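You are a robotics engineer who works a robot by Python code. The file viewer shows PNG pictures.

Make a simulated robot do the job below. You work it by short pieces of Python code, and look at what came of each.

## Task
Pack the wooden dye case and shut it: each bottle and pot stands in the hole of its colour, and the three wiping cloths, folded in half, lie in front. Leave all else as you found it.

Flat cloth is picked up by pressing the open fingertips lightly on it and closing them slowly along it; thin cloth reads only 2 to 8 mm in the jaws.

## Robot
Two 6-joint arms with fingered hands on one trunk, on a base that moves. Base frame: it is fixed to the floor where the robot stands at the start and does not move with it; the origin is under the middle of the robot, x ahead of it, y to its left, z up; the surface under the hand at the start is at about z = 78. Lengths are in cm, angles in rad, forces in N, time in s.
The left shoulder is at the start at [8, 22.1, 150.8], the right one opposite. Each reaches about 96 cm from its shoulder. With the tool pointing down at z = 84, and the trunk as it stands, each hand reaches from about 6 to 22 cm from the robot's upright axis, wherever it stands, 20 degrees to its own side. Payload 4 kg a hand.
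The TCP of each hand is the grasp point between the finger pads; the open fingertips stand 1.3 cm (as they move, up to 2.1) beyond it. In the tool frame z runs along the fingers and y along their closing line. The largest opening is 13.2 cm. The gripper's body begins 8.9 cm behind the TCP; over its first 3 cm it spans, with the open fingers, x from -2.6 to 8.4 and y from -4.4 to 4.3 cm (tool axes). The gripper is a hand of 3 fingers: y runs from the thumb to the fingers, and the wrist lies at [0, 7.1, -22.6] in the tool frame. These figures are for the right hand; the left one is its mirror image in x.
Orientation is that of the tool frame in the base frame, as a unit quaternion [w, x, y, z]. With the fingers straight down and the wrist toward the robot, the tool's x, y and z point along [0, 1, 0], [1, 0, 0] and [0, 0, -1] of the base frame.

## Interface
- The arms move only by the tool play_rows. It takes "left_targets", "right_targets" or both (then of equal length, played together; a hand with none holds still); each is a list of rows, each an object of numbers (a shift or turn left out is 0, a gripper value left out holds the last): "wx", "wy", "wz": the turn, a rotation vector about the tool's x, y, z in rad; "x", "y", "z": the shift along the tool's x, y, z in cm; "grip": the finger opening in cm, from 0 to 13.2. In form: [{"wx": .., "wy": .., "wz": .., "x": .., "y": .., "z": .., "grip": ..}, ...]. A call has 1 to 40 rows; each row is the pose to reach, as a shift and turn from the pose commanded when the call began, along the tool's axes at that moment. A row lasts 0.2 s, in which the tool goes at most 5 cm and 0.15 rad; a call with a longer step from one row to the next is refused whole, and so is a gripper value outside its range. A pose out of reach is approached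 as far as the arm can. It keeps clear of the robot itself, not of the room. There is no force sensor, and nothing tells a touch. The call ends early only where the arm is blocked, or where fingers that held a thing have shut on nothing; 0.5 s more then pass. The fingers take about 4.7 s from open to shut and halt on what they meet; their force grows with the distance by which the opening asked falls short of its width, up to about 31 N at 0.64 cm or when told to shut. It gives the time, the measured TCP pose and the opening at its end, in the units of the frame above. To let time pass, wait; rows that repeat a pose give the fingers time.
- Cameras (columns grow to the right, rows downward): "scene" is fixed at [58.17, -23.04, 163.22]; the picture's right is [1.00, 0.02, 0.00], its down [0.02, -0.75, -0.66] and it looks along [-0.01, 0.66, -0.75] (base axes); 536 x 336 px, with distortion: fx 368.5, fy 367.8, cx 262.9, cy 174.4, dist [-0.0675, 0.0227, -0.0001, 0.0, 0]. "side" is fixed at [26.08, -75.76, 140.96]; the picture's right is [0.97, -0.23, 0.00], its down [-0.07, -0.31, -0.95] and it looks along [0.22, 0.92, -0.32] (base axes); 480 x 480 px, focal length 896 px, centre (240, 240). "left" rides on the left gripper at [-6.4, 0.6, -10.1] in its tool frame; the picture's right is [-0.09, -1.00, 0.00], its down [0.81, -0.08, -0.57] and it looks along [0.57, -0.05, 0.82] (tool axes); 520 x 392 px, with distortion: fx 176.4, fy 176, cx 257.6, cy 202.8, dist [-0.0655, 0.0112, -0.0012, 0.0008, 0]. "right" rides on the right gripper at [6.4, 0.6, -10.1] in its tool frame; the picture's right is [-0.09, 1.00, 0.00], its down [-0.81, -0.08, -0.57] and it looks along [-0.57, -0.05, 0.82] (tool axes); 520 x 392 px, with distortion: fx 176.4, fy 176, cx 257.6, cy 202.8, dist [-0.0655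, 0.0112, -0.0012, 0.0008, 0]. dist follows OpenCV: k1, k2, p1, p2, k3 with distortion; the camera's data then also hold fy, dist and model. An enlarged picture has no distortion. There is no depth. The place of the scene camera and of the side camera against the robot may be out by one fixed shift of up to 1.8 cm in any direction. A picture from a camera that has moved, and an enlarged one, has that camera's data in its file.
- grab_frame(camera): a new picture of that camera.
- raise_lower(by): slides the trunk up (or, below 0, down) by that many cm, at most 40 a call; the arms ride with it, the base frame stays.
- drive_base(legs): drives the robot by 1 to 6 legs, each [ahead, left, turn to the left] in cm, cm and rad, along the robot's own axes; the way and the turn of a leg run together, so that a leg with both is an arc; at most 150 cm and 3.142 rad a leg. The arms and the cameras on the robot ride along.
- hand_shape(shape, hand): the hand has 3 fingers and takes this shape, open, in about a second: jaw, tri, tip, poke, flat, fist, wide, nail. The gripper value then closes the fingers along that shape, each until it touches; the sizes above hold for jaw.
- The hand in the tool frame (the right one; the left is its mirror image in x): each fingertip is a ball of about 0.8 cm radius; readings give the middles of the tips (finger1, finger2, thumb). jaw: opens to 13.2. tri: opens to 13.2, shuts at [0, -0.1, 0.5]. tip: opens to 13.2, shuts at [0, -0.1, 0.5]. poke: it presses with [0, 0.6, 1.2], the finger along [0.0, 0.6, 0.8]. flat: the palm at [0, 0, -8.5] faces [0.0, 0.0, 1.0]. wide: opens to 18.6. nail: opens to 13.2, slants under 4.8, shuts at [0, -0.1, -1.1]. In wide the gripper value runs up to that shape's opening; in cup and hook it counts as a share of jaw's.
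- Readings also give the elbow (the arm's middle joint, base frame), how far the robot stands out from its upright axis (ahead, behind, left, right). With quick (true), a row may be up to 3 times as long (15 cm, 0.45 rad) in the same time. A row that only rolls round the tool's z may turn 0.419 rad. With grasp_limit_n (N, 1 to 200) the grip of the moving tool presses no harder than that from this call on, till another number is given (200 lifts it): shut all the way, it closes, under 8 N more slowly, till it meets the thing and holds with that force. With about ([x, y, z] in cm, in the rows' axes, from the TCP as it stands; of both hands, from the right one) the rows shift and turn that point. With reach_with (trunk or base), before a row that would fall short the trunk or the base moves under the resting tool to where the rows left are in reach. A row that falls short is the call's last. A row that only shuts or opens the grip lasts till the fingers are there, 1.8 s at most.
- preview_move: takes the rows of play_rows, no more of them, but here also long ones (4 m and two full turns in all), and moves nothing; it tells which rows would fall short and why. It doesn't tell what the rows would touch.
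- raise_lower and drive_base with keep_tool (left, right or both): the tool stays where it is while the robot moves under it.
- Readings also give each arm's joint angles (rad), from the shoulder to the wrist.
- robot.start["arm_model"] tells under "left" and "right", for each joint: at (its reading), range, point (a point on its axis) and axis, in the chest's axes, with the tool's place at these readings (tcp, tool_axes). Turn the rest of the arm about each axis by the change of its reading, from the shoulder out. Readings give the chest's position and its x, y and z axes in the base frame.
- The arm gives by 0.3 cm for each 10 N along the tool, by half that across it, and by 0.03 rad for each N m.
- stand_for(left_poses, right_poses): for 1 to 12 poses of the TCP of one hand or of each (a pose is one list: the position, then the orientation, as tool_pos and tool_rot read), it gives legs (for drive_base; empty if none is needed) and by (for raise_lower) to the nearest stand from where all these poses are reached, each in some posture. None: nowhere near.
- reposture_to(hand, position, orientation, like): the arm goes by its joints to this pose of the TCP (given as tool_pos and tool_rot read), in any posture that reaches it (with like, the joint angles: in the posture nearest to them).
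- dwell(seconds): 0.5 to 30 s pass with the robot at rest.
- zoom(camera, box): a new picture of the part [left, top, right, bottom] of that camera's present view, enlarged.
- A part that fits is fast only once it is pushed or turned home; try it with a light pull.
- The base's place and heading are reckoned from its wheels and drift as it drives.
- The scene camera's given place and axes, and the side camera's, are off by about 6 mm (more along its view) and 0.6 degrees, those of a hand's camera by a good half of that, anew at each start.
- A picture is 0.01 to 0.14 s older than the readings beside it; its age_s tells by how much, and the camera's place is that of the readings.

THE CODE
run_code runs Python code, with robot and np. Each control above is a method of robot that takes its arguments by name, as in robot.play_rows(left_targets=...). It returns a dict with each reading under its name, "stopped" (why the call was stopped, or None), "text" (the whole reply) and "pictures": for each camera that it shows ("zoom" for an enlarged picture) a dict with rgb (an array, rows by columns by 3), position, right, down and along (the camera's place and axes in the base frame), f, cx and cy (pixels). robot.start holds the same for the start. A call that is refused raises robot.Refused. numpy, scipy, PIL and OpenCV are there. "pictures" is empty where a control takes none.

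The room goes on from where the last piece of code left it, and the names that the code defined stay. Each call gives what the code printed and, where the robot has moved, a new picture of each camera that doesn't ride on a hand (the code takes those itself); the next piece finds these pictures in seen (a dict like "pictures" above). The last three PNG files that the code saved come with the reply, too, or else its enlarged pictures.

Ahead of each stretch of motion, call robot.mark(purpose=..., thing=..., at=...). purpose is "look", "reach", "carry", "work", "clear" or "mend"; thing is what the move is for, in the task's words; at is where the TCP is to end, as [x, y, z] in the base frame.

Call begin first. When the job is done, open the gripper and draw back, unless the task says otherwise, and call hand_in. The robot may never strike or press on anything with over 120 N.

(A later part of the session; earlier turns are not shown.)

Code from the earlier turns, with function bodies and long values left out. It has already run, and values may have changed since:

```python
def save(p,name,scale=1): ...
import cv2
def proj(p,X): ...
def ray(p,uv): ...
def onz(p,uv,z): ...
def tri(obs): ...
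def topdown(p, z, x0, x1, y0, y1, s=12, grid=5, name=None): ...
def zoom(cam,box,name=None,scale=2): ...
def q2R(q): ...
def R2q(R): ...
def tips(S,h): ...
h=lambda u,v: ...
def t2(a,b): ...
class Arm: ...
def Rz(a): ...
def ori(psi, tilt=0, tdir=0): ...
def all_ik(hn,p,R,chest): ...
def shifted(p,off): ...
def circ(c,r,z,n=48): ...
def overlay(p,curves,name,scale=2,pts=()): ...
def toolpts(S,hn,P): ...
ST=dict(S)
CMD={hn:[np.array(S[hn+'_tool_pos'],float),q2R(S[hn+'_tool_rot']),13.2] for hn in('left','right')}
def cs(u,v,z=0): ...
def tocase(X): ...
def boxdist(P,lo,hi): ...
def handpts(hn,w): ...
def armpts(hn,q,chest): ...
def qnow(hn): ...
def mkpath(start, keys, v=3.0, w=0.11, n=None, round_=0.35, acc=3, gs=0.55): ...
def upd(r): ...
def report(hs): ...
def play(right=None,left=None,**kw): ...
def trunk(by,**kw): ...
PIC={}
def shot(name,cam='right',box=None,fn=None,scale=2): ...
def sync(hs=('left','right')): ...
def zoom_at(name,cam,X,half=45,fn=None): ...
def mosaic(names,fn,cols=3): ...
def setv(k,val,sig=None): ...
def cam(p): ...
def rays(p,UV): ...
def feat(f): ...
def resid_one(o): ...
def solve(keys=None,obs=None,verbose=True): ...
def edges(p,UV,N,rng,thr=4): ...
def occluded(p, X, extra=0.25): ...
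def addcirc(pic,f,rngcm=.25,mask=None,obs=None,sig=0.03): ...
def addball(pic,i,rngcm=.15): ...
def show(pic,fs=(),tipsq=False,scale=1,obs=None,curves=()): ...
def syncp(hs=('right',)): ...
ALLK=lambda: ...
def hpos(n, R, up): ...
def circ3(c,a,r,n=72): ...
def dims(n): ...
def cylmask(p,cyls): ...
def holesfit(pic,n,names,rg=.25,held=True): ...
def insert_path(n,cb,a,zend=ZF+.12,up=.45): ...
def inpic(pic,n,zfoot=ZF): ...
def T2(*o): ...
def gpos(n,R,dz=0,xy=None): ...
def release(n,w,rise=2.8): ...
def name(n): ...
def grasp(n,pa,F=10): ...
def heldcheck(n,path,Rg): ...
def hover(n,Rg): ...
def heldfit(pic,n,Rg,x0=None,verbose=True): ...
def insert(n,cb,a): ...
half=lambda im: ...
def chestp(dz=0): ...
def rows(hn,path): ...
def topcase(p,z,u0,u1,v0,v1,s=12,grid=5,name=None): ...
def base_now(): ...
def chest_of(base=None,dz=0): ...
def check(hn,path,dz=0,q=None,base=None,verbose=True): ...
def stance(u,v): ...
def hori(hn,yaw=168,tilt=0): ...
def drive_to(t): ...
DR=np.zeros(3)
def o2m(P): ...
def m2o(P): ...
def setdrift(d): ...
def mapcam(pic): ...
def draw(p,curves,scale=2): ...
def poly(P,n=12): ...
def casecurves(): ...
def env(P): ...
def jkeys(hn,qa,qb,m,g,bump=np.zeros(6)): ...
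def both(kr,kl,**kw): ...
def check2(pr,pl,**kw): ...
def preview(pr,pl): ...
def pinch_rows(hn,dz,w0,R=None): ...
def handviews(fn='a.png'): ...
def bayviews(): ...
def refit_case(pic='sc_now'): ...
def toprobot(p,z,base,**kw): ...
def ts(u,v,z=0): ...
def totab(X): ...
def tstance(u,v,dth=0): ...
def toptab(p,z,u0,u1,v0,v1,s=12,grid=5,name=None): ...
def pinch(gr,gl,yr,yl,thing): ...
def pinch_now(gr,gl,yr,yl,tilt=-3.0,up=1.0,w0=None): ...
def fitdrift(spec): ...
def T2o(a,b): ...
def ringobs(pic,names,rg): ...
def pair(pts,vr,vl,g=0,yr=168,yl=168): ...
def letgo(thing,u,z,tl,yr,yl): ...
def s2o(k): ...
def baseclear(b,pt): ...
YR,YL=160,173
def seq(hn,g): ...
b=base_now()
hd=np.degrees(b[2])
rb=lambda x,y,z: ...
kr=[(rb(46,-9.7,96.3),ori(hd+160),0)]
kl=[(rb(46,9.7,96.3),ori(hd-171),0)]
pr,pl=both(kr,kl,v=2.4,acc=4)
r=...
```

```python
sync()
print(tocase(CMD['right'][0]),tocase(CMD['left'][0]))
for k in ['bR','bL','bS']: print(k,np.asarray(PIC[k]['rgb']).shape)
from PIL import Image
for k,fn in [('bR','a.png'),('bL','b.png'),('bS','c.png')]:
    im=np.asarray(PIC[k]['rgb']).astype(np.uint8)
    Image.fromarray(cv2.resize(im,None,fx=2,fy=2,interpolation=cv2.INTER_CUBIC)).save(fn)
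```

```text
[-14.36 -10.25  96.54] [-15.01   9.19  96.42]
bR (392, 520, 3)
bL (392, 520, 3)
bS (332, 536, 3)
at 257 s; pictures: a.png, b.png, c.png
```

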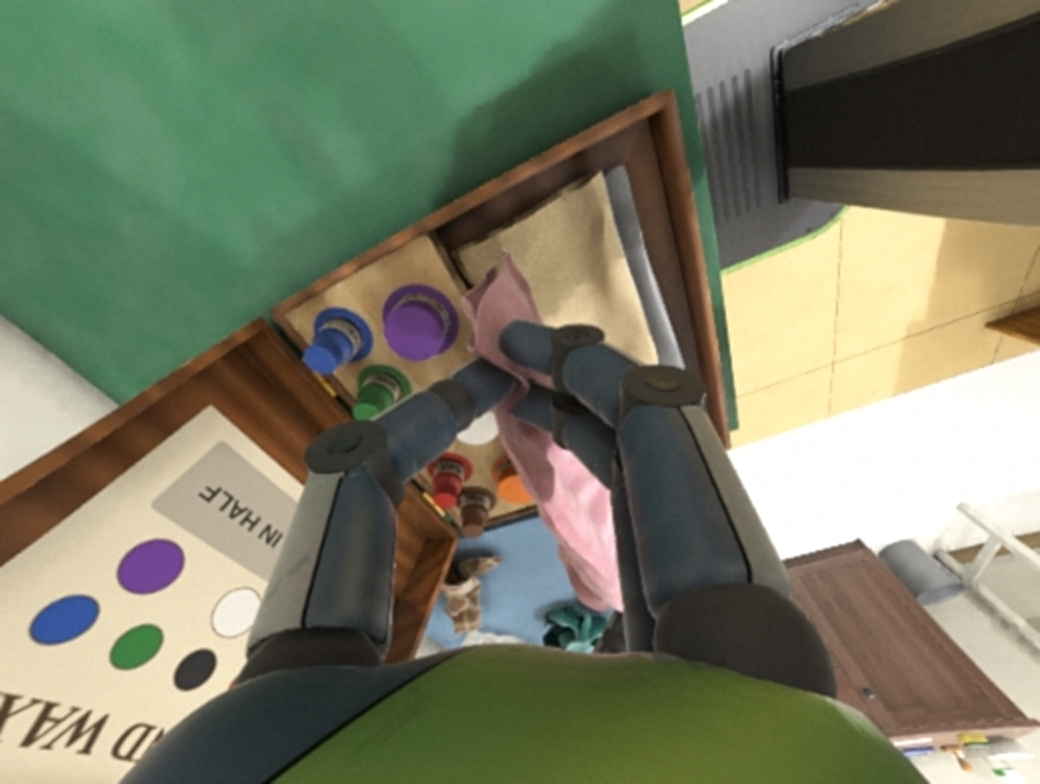

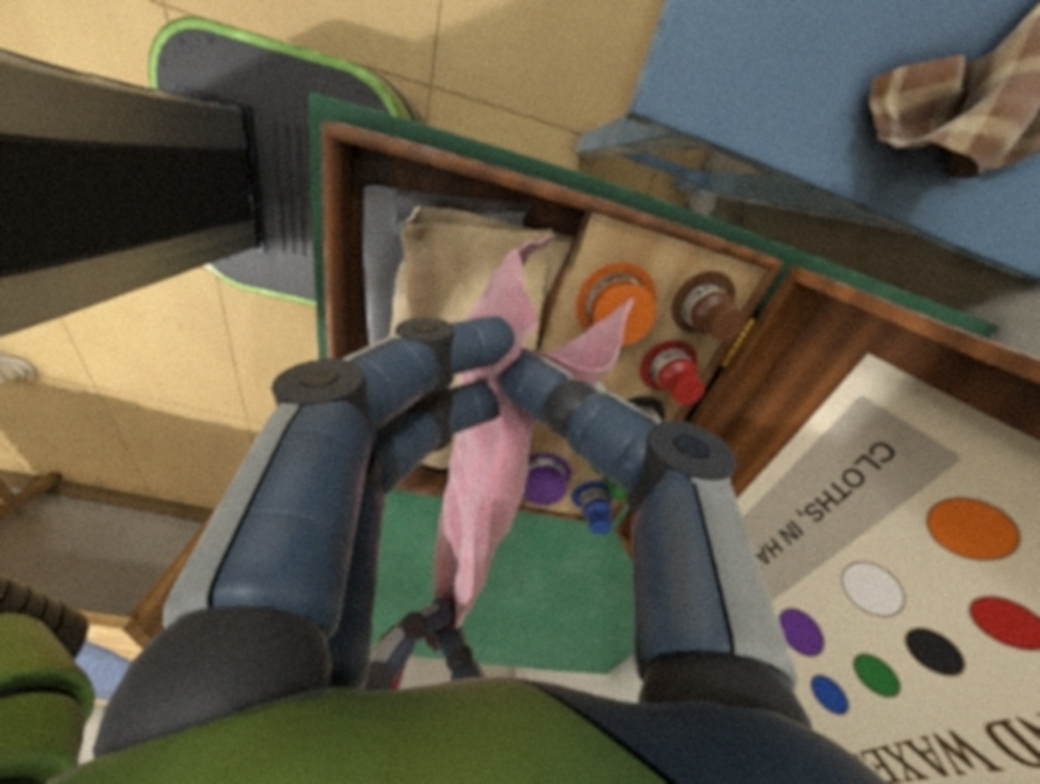

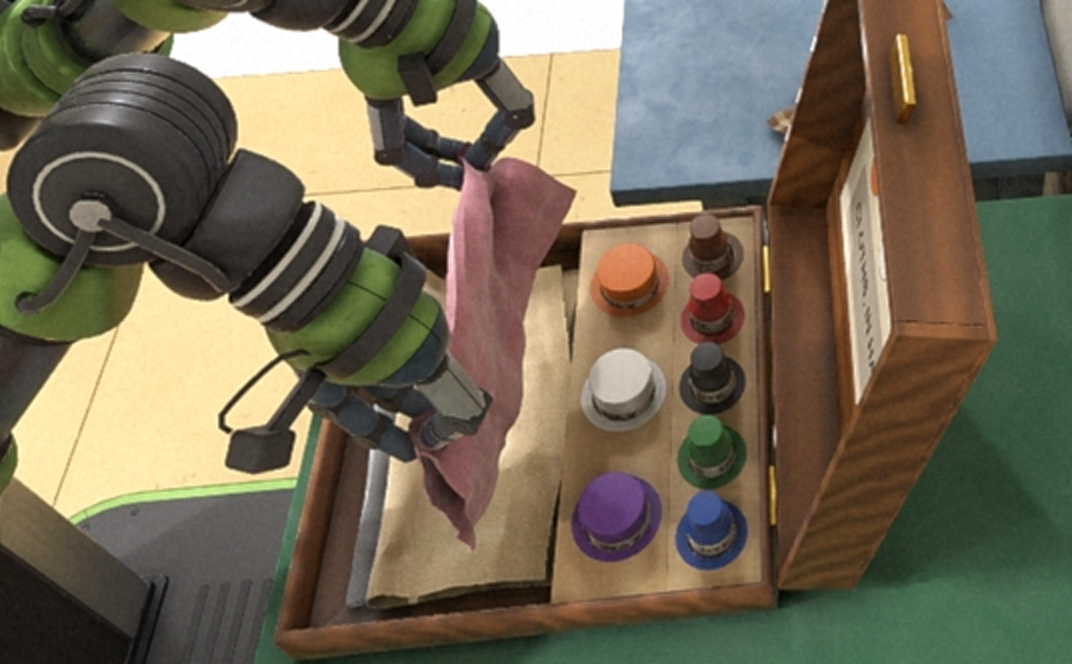

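```python
print('nearR',T2o(('bR',(505,253)),('bS',(472,549))))
print('farL',T2o(('bL',(631,302)),('bS',(576,190))))
p=shot('sd','side',None,'a.png')
p=shot('sc2','scene',[105,195,195,320],'b.png')
print(np.asarray(p['rgb']).shape)
```

```text
nearR (array([-14.71, -11.81,  84.13]), array([0.07, 0.07]))
farL (array([-9.17, 11.77, 89.44]), array([0.43, 0.43]))
(332, 536, 3)
at 257 s; pictures: a.png, b.png
```

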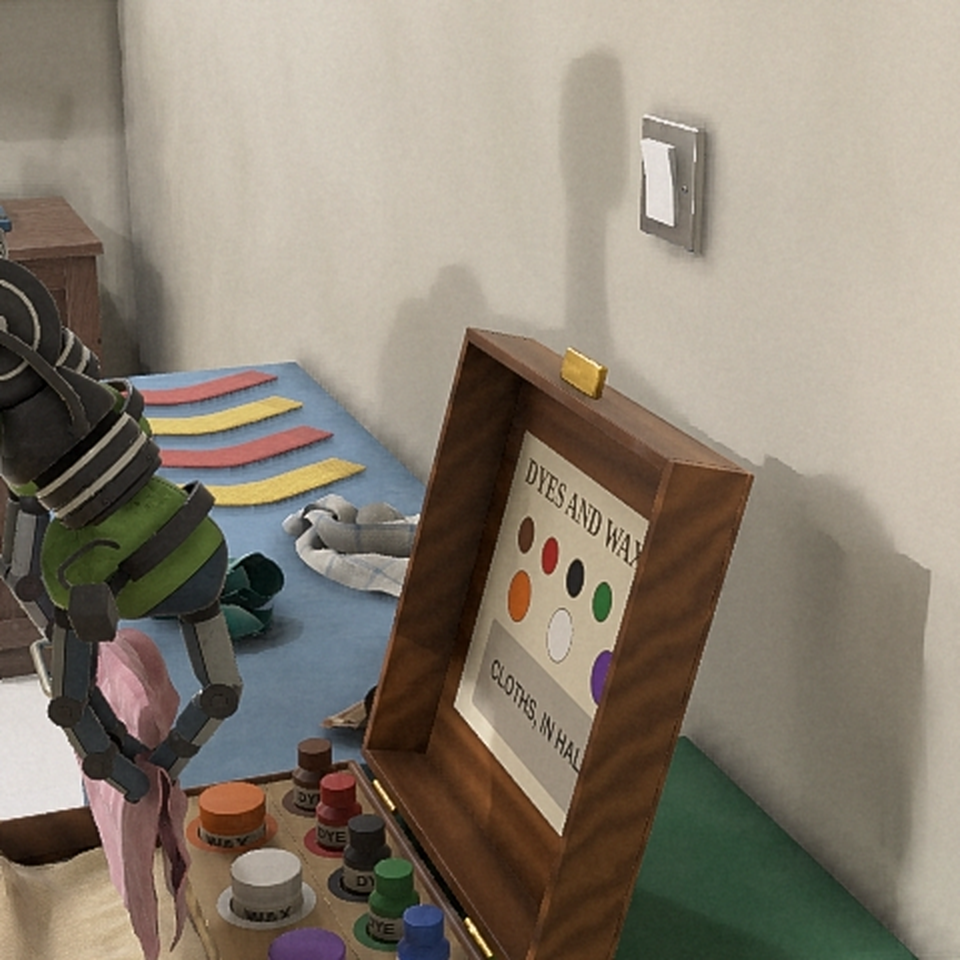

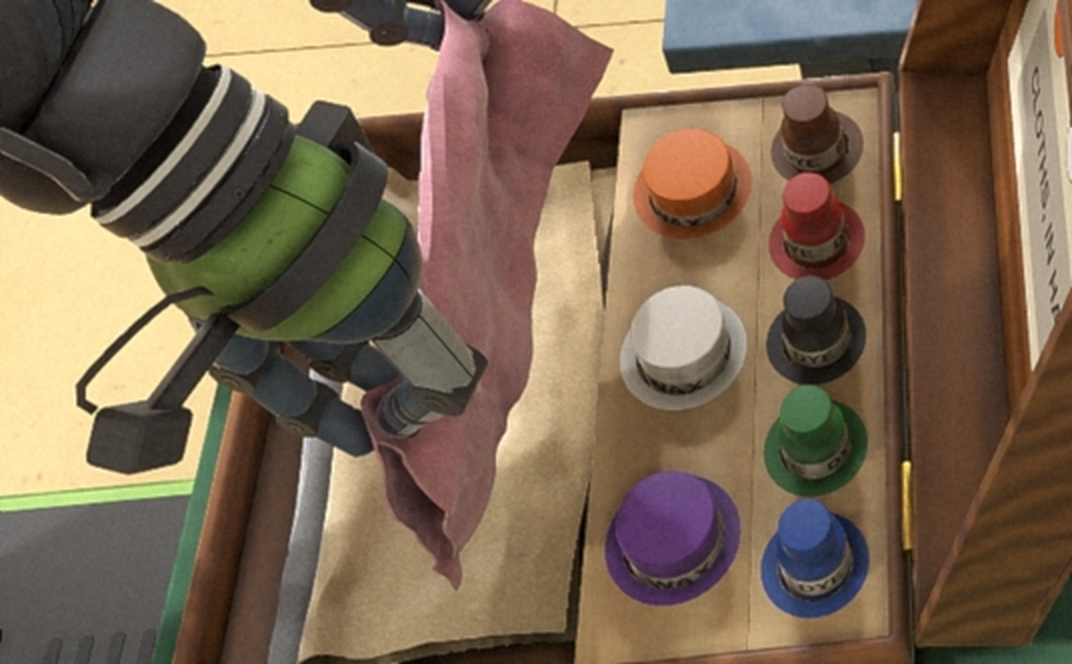

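```python
for z in (82,83,84,85,86): print(z,tocase(onz(cam('bL'),h(556,233),z)))
print('farR',T2o(('sc2',(457,556)),('sd',(174,945))), T2o(('bR',(465,295)),('sd',(174,945))))
print('nearR',T2o(('sc2',(458,590)),('sd',(150,958))))
shot('sd2','side',[20,300,150,480],'a.png')
shot('zL','left',[225,110,325,190],'b.png')
shot('zR','right',[200,110,300,190],'c.png')
```

```text
82 [-13.17  12.58  82.  ]
83 [-13.3   12.69  83.  ]
84 [-13.44  12.8   84.  ]
85 [-13.57  12.91  85.  ]
86 [-13.7   13.02  86.  ]
farR (array([-14.01, -11.57,  86.81]), array([0.07, 0.07])) (array([-13.  , -11.17,  86.84]), array([1.03, 1.03]))
nearR (array([-14.73, -12.31,  86.25]), array([0.87, 0.87]))
at 257 s; pictures: a.png, b.png, c.png
```

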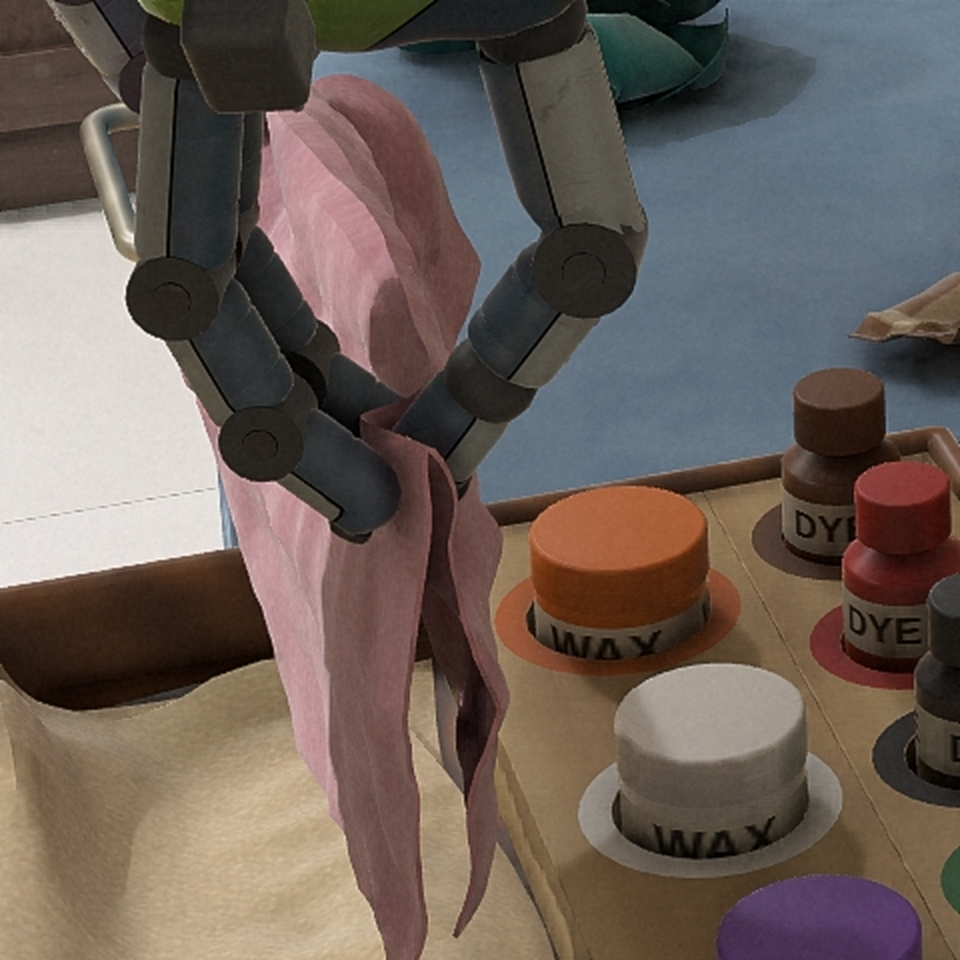

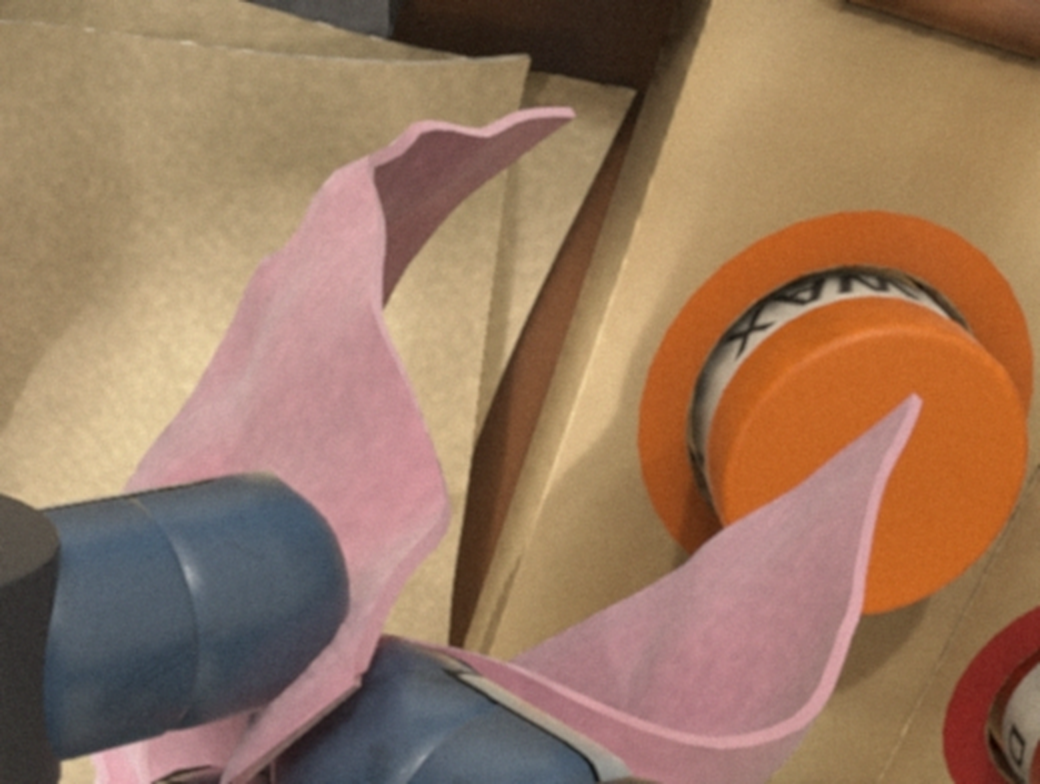

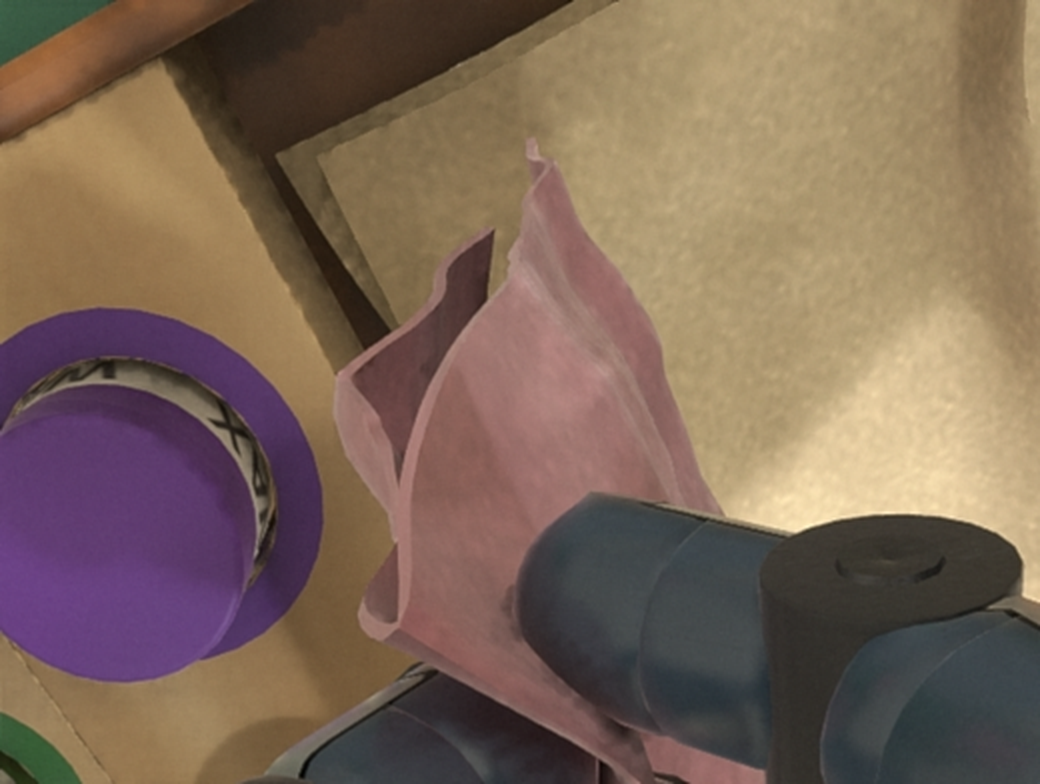

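```python
shot('zR2','right',[200,180,360,320],'a.png')
shot('zL2','left',[170,180,330,320],'b.png')
o,d=ray(cam('bL'),h(556,233))
for z in (82,83,84,85,86,87):
    X=onz(cam('bL'),h(556,233),z)
    print(z,(proj(cam('zR2'),X)[0]*2).round(),(proj(s2o('sd2'),X)[0]*2).round(),(proj(s2o('sc2'),X)[0]*2).round())
print('farR',T2o(('zR',(493,230)),('sd2',(456,938))), T2o(('zR',(493,230)),('sc2',(457,556))))
print('nearR',T2o(('zR',(531,140)),('sc2',(458,590))))
print('farL',T2o(('zL',(917,396)),('sc2',(613,50))),T2o(('zL',(917,396)),('sd2',(481,265))))
```

```text
82 [583. 336.] [312. 558.] [557. 133.]
83 [591. 357.] [304. 521.] [550. 120.]
84 [601. 379.] [295. 484.] [543. 108.]
85 [610. 402.] [286. 447.] [536.  95.]
86 [620. 425.] [277. 409.] [529.  82.]
87 [631. 450.] [268. 371.] [522.  68.]
farR (array([-14.21, -11.8 ,  86.62]), array([0.06, 0.06])) (array([-14.07, -11.67,  86.63]), array([0.15, 0.15]))
nearR (array([-14.64, -12.02,  84.1 ]), array([0.12, 0.12]))
farL (array([-9.09, 11.78, 89.33]), array([0.36, 0.36])) (array([-9.11, 11.62, 89.56]), array([0.37, 0.37]))
at 257 s; pictures: a.png, b.png
```

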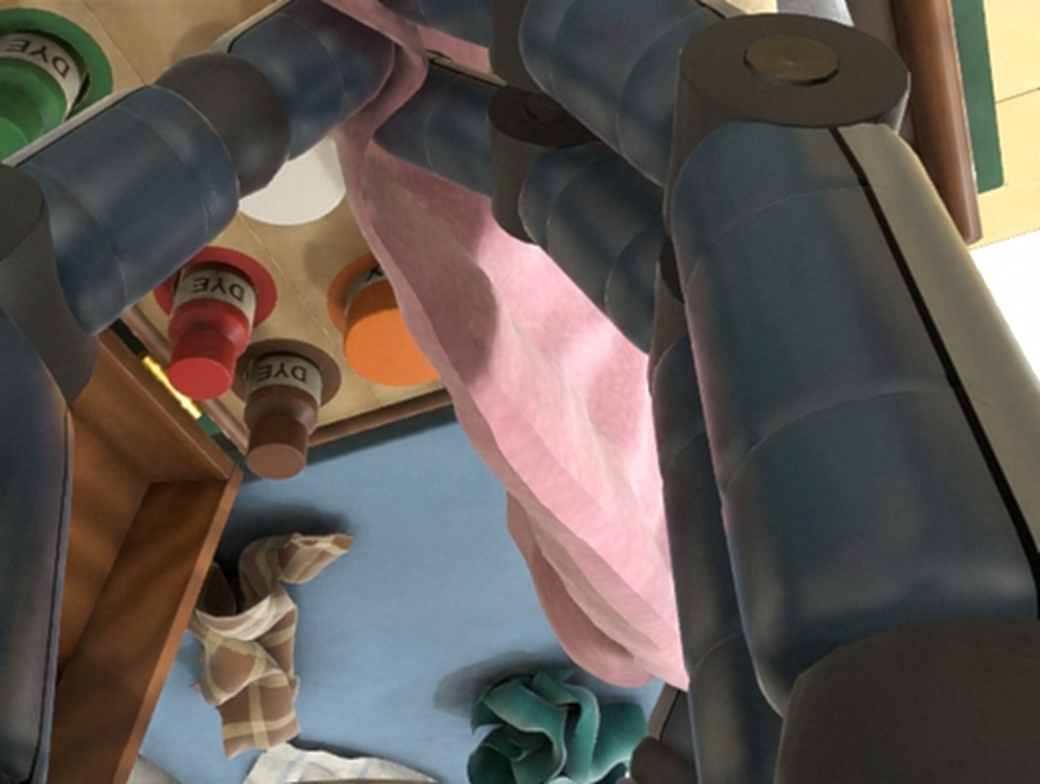

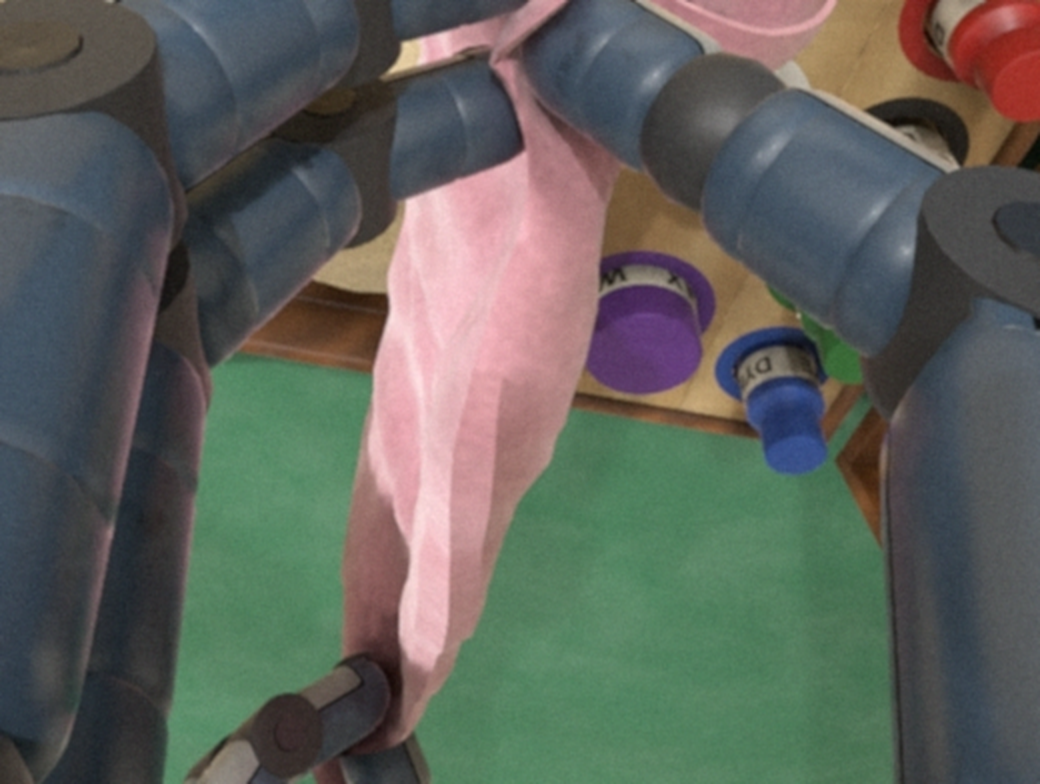

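```python
sync()
VR,VL=-10.35,9.2
robot.mark(purpose='carry',thing='pink wiping cloth',at=cs(-20.6,VR,82.9).round(1).tolist())
kr,kl=pair([(-13.3,93.3,0),(-10.3,92.6,0,1.0),(-10.7,90.4,0,.8)],VR,VL,0,158,168)
pr,pl=both(kr,kl,v=1.15,acc=2,round_=.25); check2(pr,pl)
play(right=pr,left=pl); bayviews()
shot('sd2','side',[20,300,200,480],'c.png')
```

```text
right 11 rows; ikerr 0.01 margin 0.27 (0, 4) dq 0.03 q [-0.4   0.07  2.02 -0.49 -1.57 -2.45] {}
left 11 rows; ikerr 0.01 margin 0.29 (0, 5) dq 0.03 q [-0.38  0.06  2.02 -0.34 -1.47 -2.66] {}
 hands apart 9.6
right pos [30.7   9.82 90.39] err [ 0.03  0.12 -0.01] rot err(deg) [-0.16  0.02  0.19] grip 0.0 q [-0.41  0.07  2.01 -0.49 -1.57 -2.45] chest z 136.69 t 260.2
left pos [28.52 29.34 90.43] err [-0.01  0.21  0.03] rot err(deg) [-0.16 -0.03  0.26] grip 0.7 q [-0.37  0.06  2.03 -0.34 -1.47 -2.67] chest z 136.69 t 260.2
at 260 s; pictures: scene, side, b.png, a.png, c.png
```

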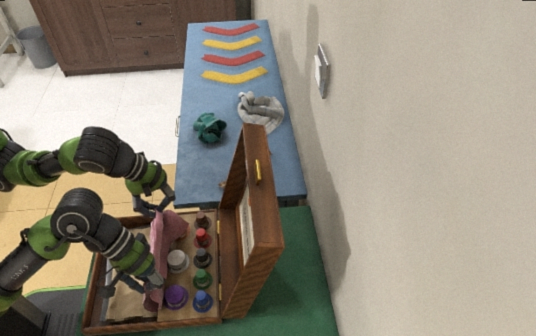

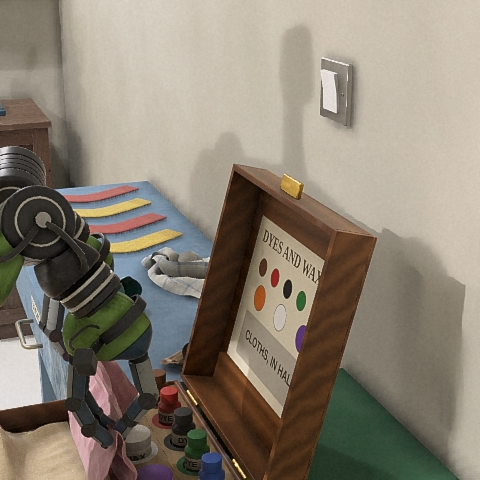

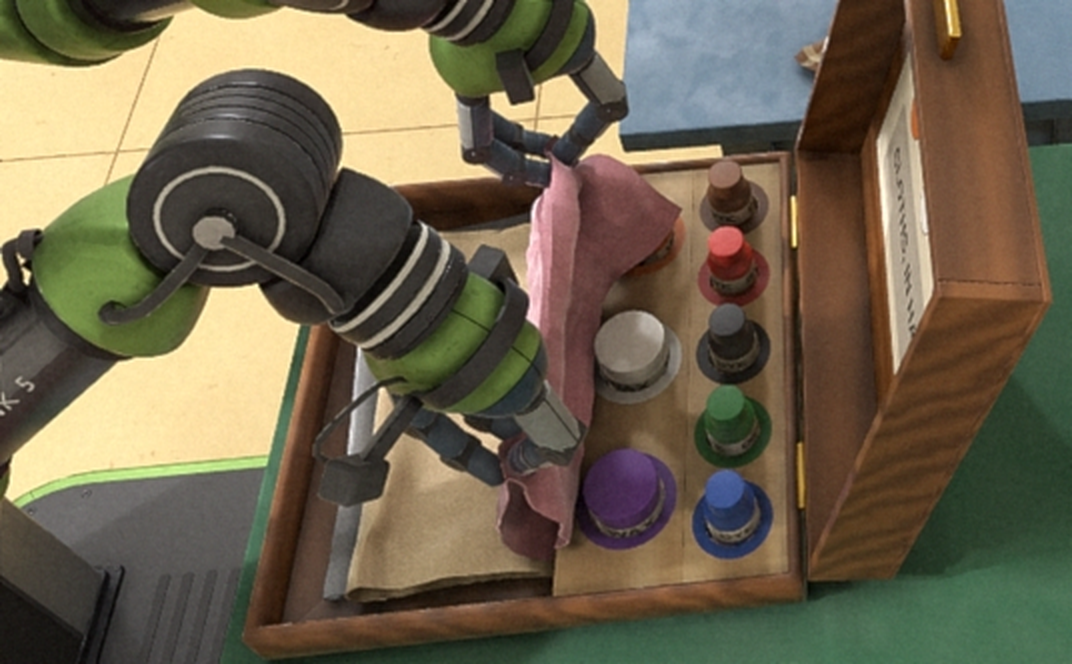

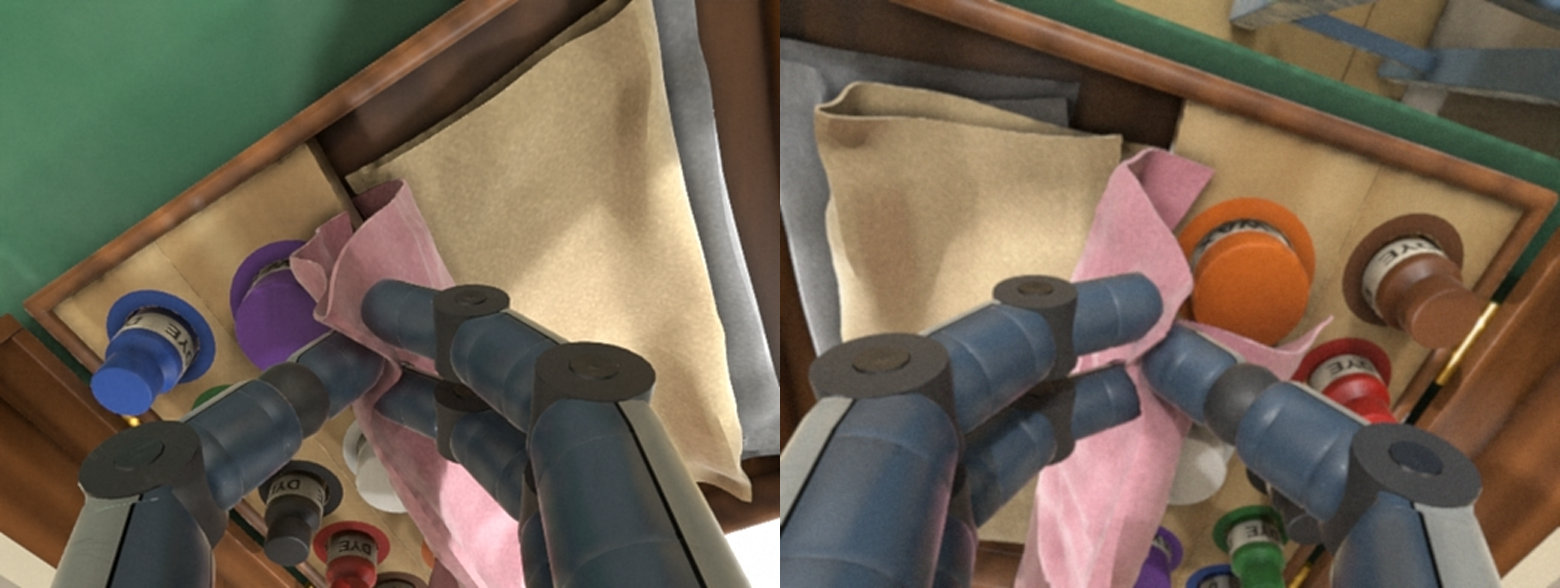

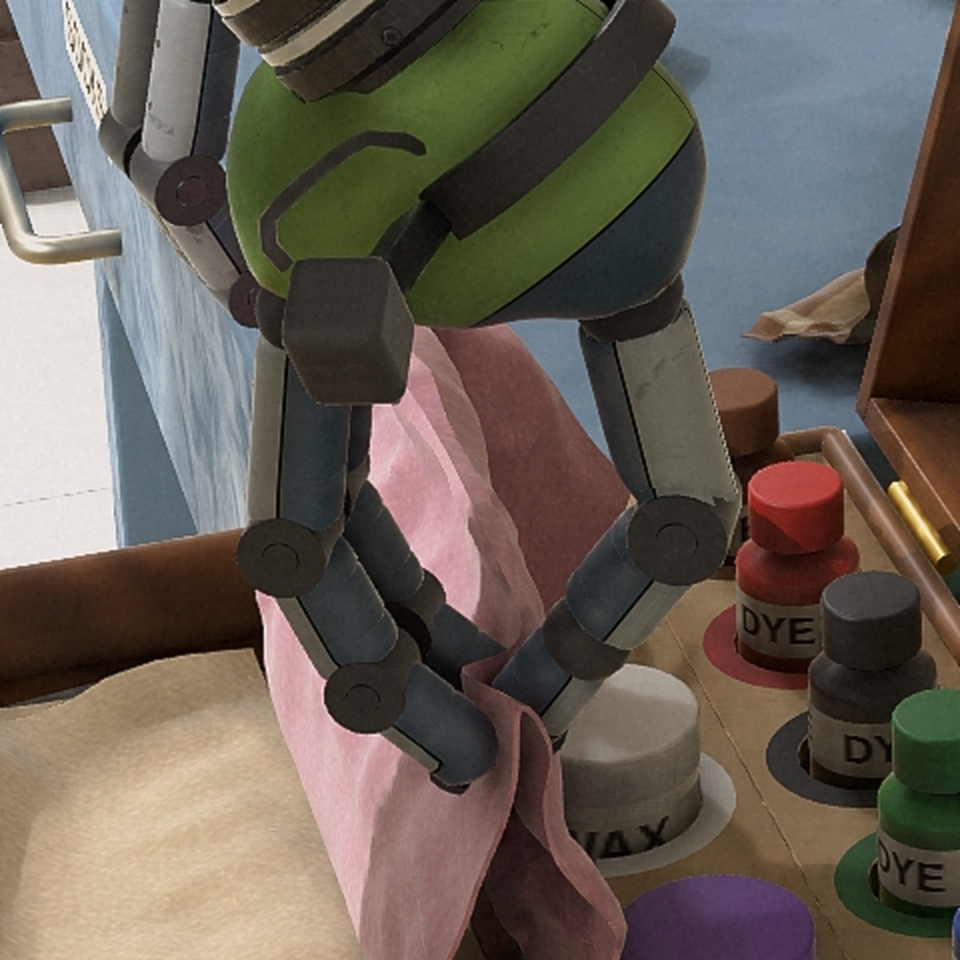

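```python
kr,_=pair([(-13.4,88.2,2)],VR,VL,0,158,168)
_,kl=pair([(-15.5,89.9,2)],VR,VL-.3,0,158,168)
pr,pl=both(kr,kl,v=1.15,acc=2,round_=.25); check2(pr,pl)
play(right=pr,left=pl); bayviews()
shot('sd2','side',[20,300,200,480],'c.png')
```

```text
right 7 rows; ikerr 0.01 margin 0.44 (0, 4) dq 0.02 q [-0.45 -0.04  2.06 -0.53 -1.5  -2.38] {}
left 7 rows; ikerr 0.00 margin 0.34 (0, 5) dq 0.03 q [-0.44 -0.08  2.15 -0.39 -1.45 -2.6 ] {}
 hands apart 9.7
right pos [28.02  9.52 88.22] err [0.04 0.12 0.02] rot err(deg) [ 0.14 -0.19 -0.06] grip 0.0 q [-0.45 -0.04  2.06 -0.53 -1.5  -2.37] chest z 136.69 t 262.1
left pos [23.71 28.49 89.89] err [-0.08  0.19 -0.01] rot err(deg) [-0.23  0.02  0.19] grip 0.7 q [-0.43 -0.08  2.16 -0.39 -1.45 -2.61] chest z 136.69 t 262.1
at 262 s; pictures: scene, side, b.png, a.png, c.png
```

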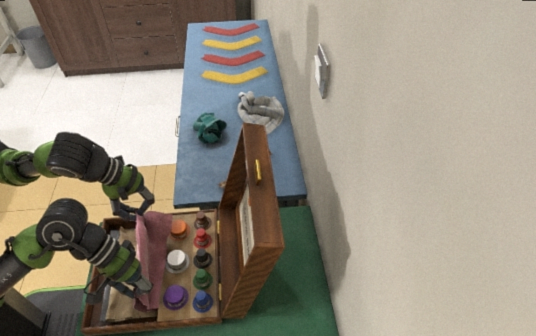

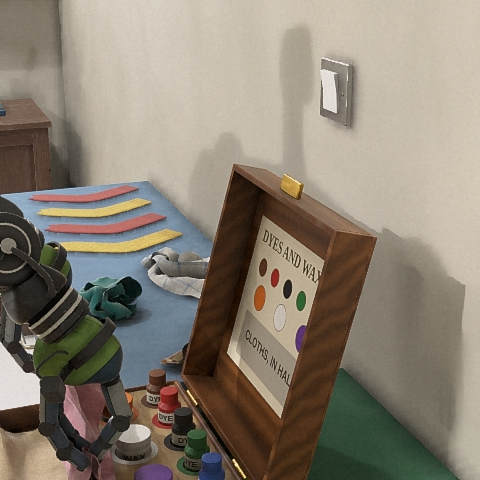

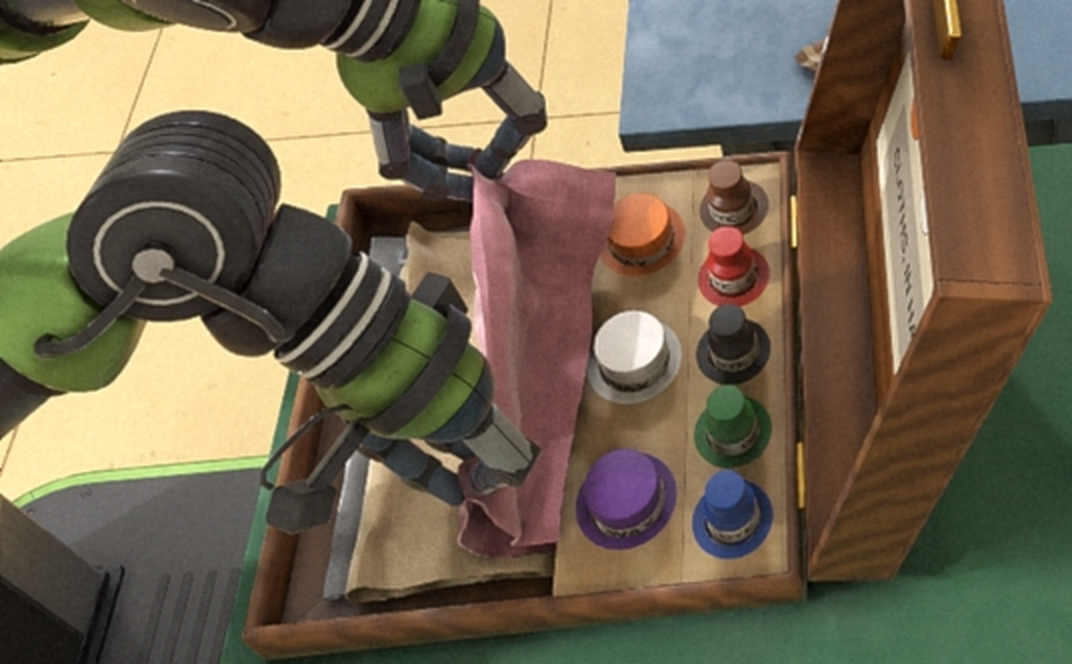

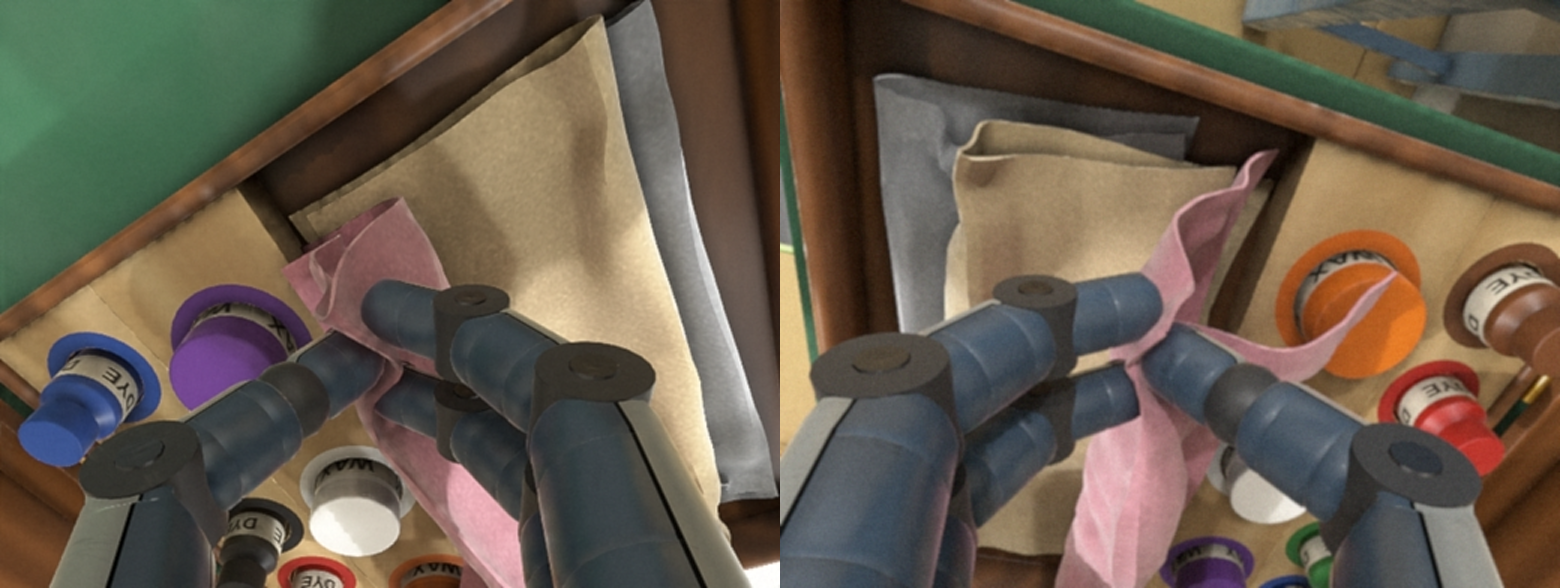

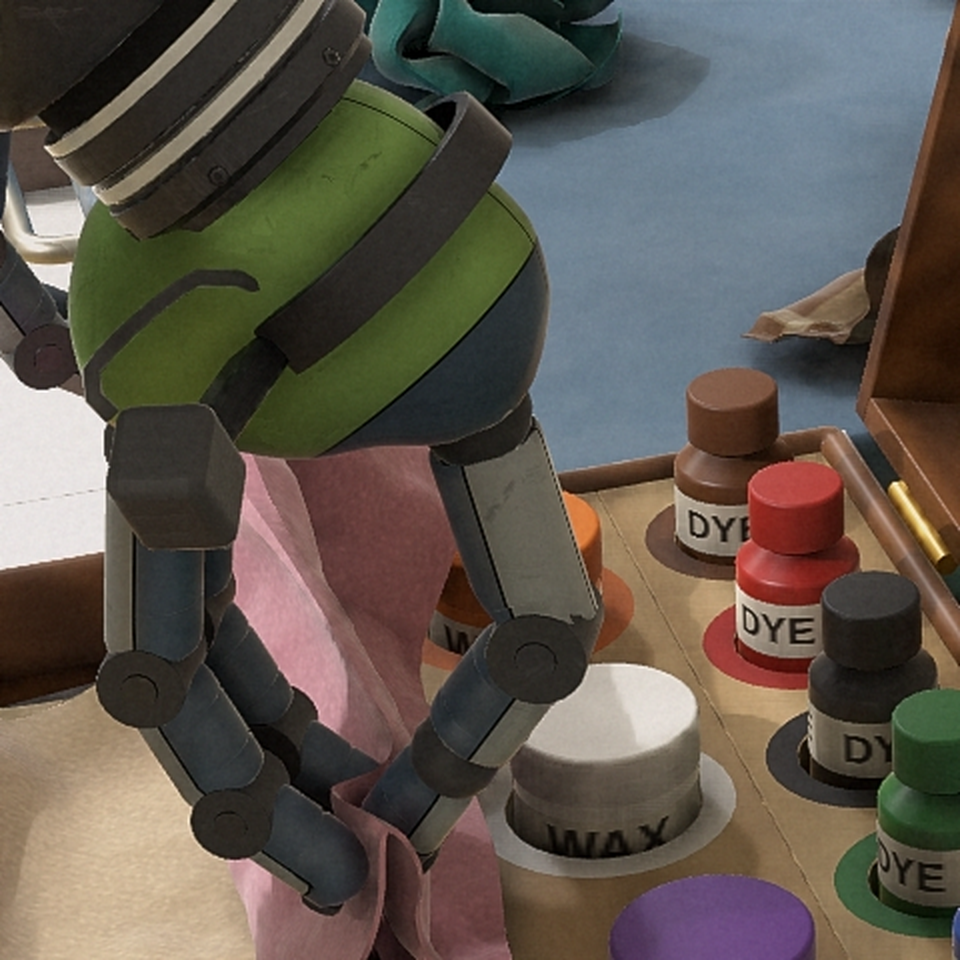

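```python
kr,_=pair([(-16.2,86.0,4),(-18.5,84.2,6),(-20.0,83.1,8)],VR,VL,0,158,168)
_,kl=pair([(-16.3,86.9,4),(-18.4,84.6,6),(-20.0,83.3,8)],VR,VL-.1,0,158,168)
pr,pl=both(kr,kl,v=1.15,acc=2,round_=.25); check2(pr,pl)
play(right=pr,left=pl); bayviews()
mosaic([topcase(cam(k) if k!='bS' else s2o(k),80.6,-29,-6,-17,17,s=22,grid=2) for k in('bS','bR','bL')],'c.png',3)
```

```text
right 10 rows; ikerr 0.00 margin 0.46 (9, 2) dq 0.04 q [-0.6  -0.28  2.11 -0.67 -1.33 -2.11] {'hand-case': (2.4, 9, 0), 'hand-table': (3.5, 9, 0)}
left 10 rows; ikerr 0.00 margin 0.41 (0, 5) dq 0.04 q [-0.54 -0.31  2.13 -0.53 -1.17 -2.37] {'hand-case': (3.4, 9, 6), 'hand-table': (3.7, 9, 6)}
 hands apart 9.7
right pos [21.43  8.81 83.1 ] err [0.01 0.13 0.  ] rot err(deg) [-0.08  0.07 -0.09] grip 0.0 q [-0.6  -0.28  2.1  -0.68 -1.34 -2.11] chest z 136.69 t 264.9
left pos [19.26 28.2  83.35] err [-0.03  0.19  0.05] rot err(deg) [-0.29  0.16  0.2 ] grip 0.7 q [-0.52 -0.3   2.13 -0.52 -1.17 -2.39] chest z 136.69 t 264.9
at 265 s; pictures: scene, side, b.png, a.png
```

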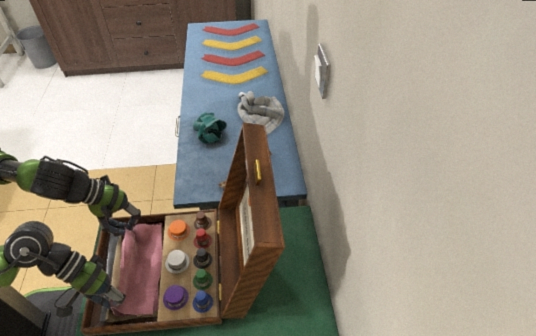

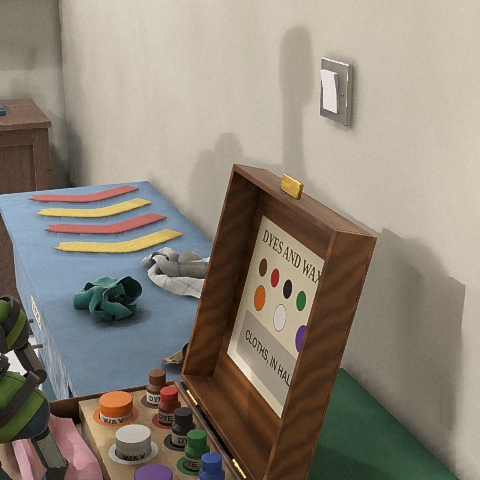

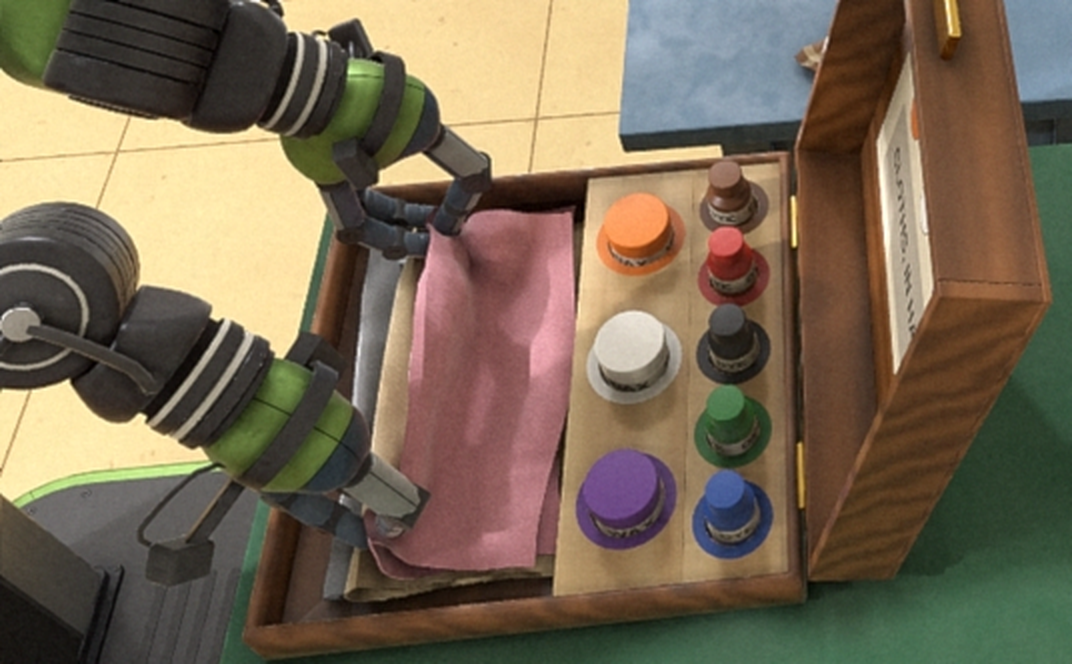

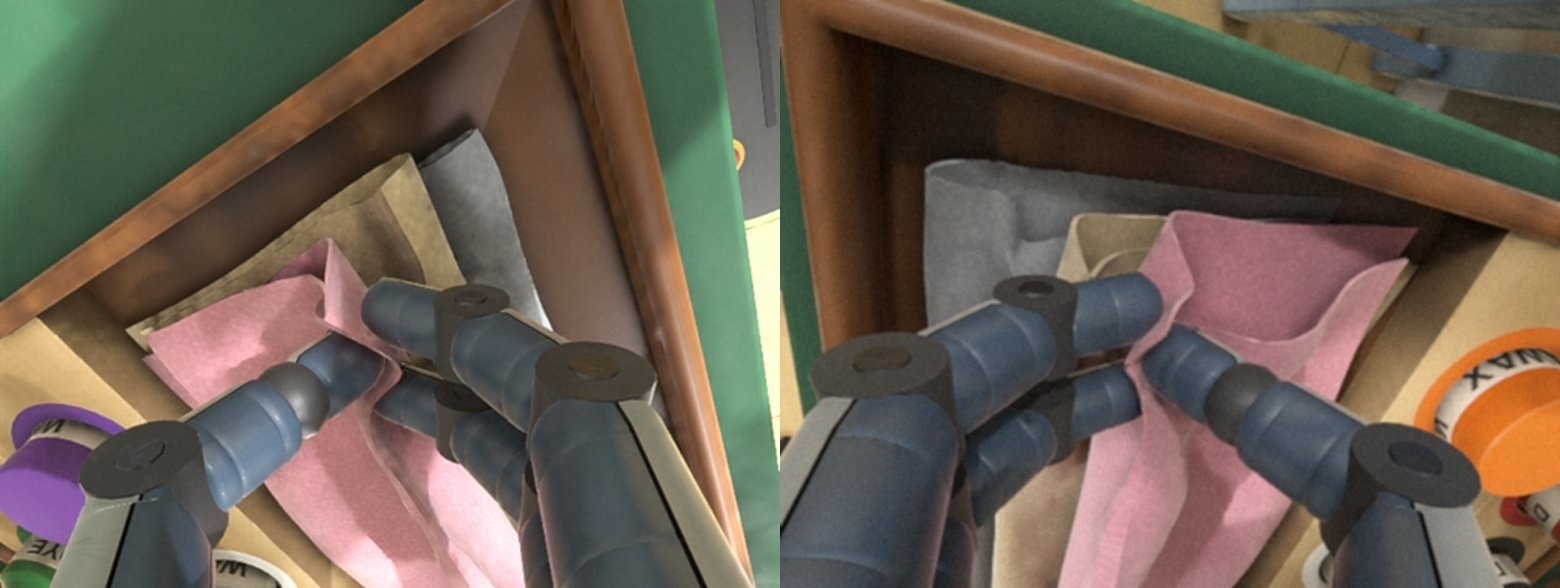

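```python
kr,_=pair([(-20.3,82.4,8)],VR,VL,0,158,168)
_,kl=pair([(-20.9,82.6,8)],VR,VL,0,158,168)
pr,pl=both(kr,kl,v=.8,acc=1); check2(pr,pl)
play(right=pr,left=pl)
letgo('pink wiping cloth',-20.7,82.5,8,158,168)
```

```text
right 3 rows; ikerr 0.00 margin 0.46 (0, 2) dq 0.01 q [-0.6  -0.29  2.1  -0.68 -1.32 -2.09] {'hand-case': (2.3, 2, 0), 'hand-table': (2.8, 2, 0)}
left 3 rows; ikerr 0.01 margin 0.44 (0, 2) dq 0.01 q [-0.55 -0.33  2.13 -0.55 -1.16 -2.35] {'hand-case': (3.0, 2, 7), 'hand-table': (3.0, 2, 6)}
 hands apart 9.7
right pos [21.08  8.78 82.38] err [-0.05  0.14 -0.02] rot err(deg) [-0.14  0.16 -0.1 ] grip 0.0 q [-0.61 -0.29  2.09 -0.68 -1.32 -2.09] chest z 136.69 t 266.0
left pos [18.38 28.18 82.56] err [-0.01  0.17 -0.04] rot err(deg) [-0.28  0.16  0.04] grip 0.7 q [-0.54 -0.33  2.13 -0.53 -1.15 -2.36] chest z 136.69 t 266.0
right 10 rows; ikerr 0.00 margin 0.36 (9, 2) dq 0.05 q [-0.53 -0.16  2.2  -0.57 -1.56 -2.32] {'hand-case': (2.4, 0, 12), 'hand-table': (2.7, 0, 0)}
left 10 rows; ikerr 0.01 margin 0.35 (9, 2) dq 0.05 q [-0.48 -0.18  2.22 -0.42 -1.43 -2.55] {'hand-case': (2.2, 0, 7), 'hand-table': (2.9, 0, 6)}
 hands apart 9.8
right pos [22.42  8.9  88.78] err [ 0.    0.11 -0.02] rot err(deg) [-0.   -0.    0.03] grip 4.34 q [-0.54 -0.16  2.2  -0.57 -1.55 -2.32] chest z 136.69 t 269.2
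left pos [20.19 28.36 88.82] err [-0.09  0.14  0.02] rot err(deg) [ 0.02 -0.02  0.1 ] grip 4.37 q [-0.47 -0.18  2.22 -0.42 -1.43 -2.56] chest z 136.69 t 269.2
at 269 s; pictures: scene, side, b.png, a.png, c.png
```

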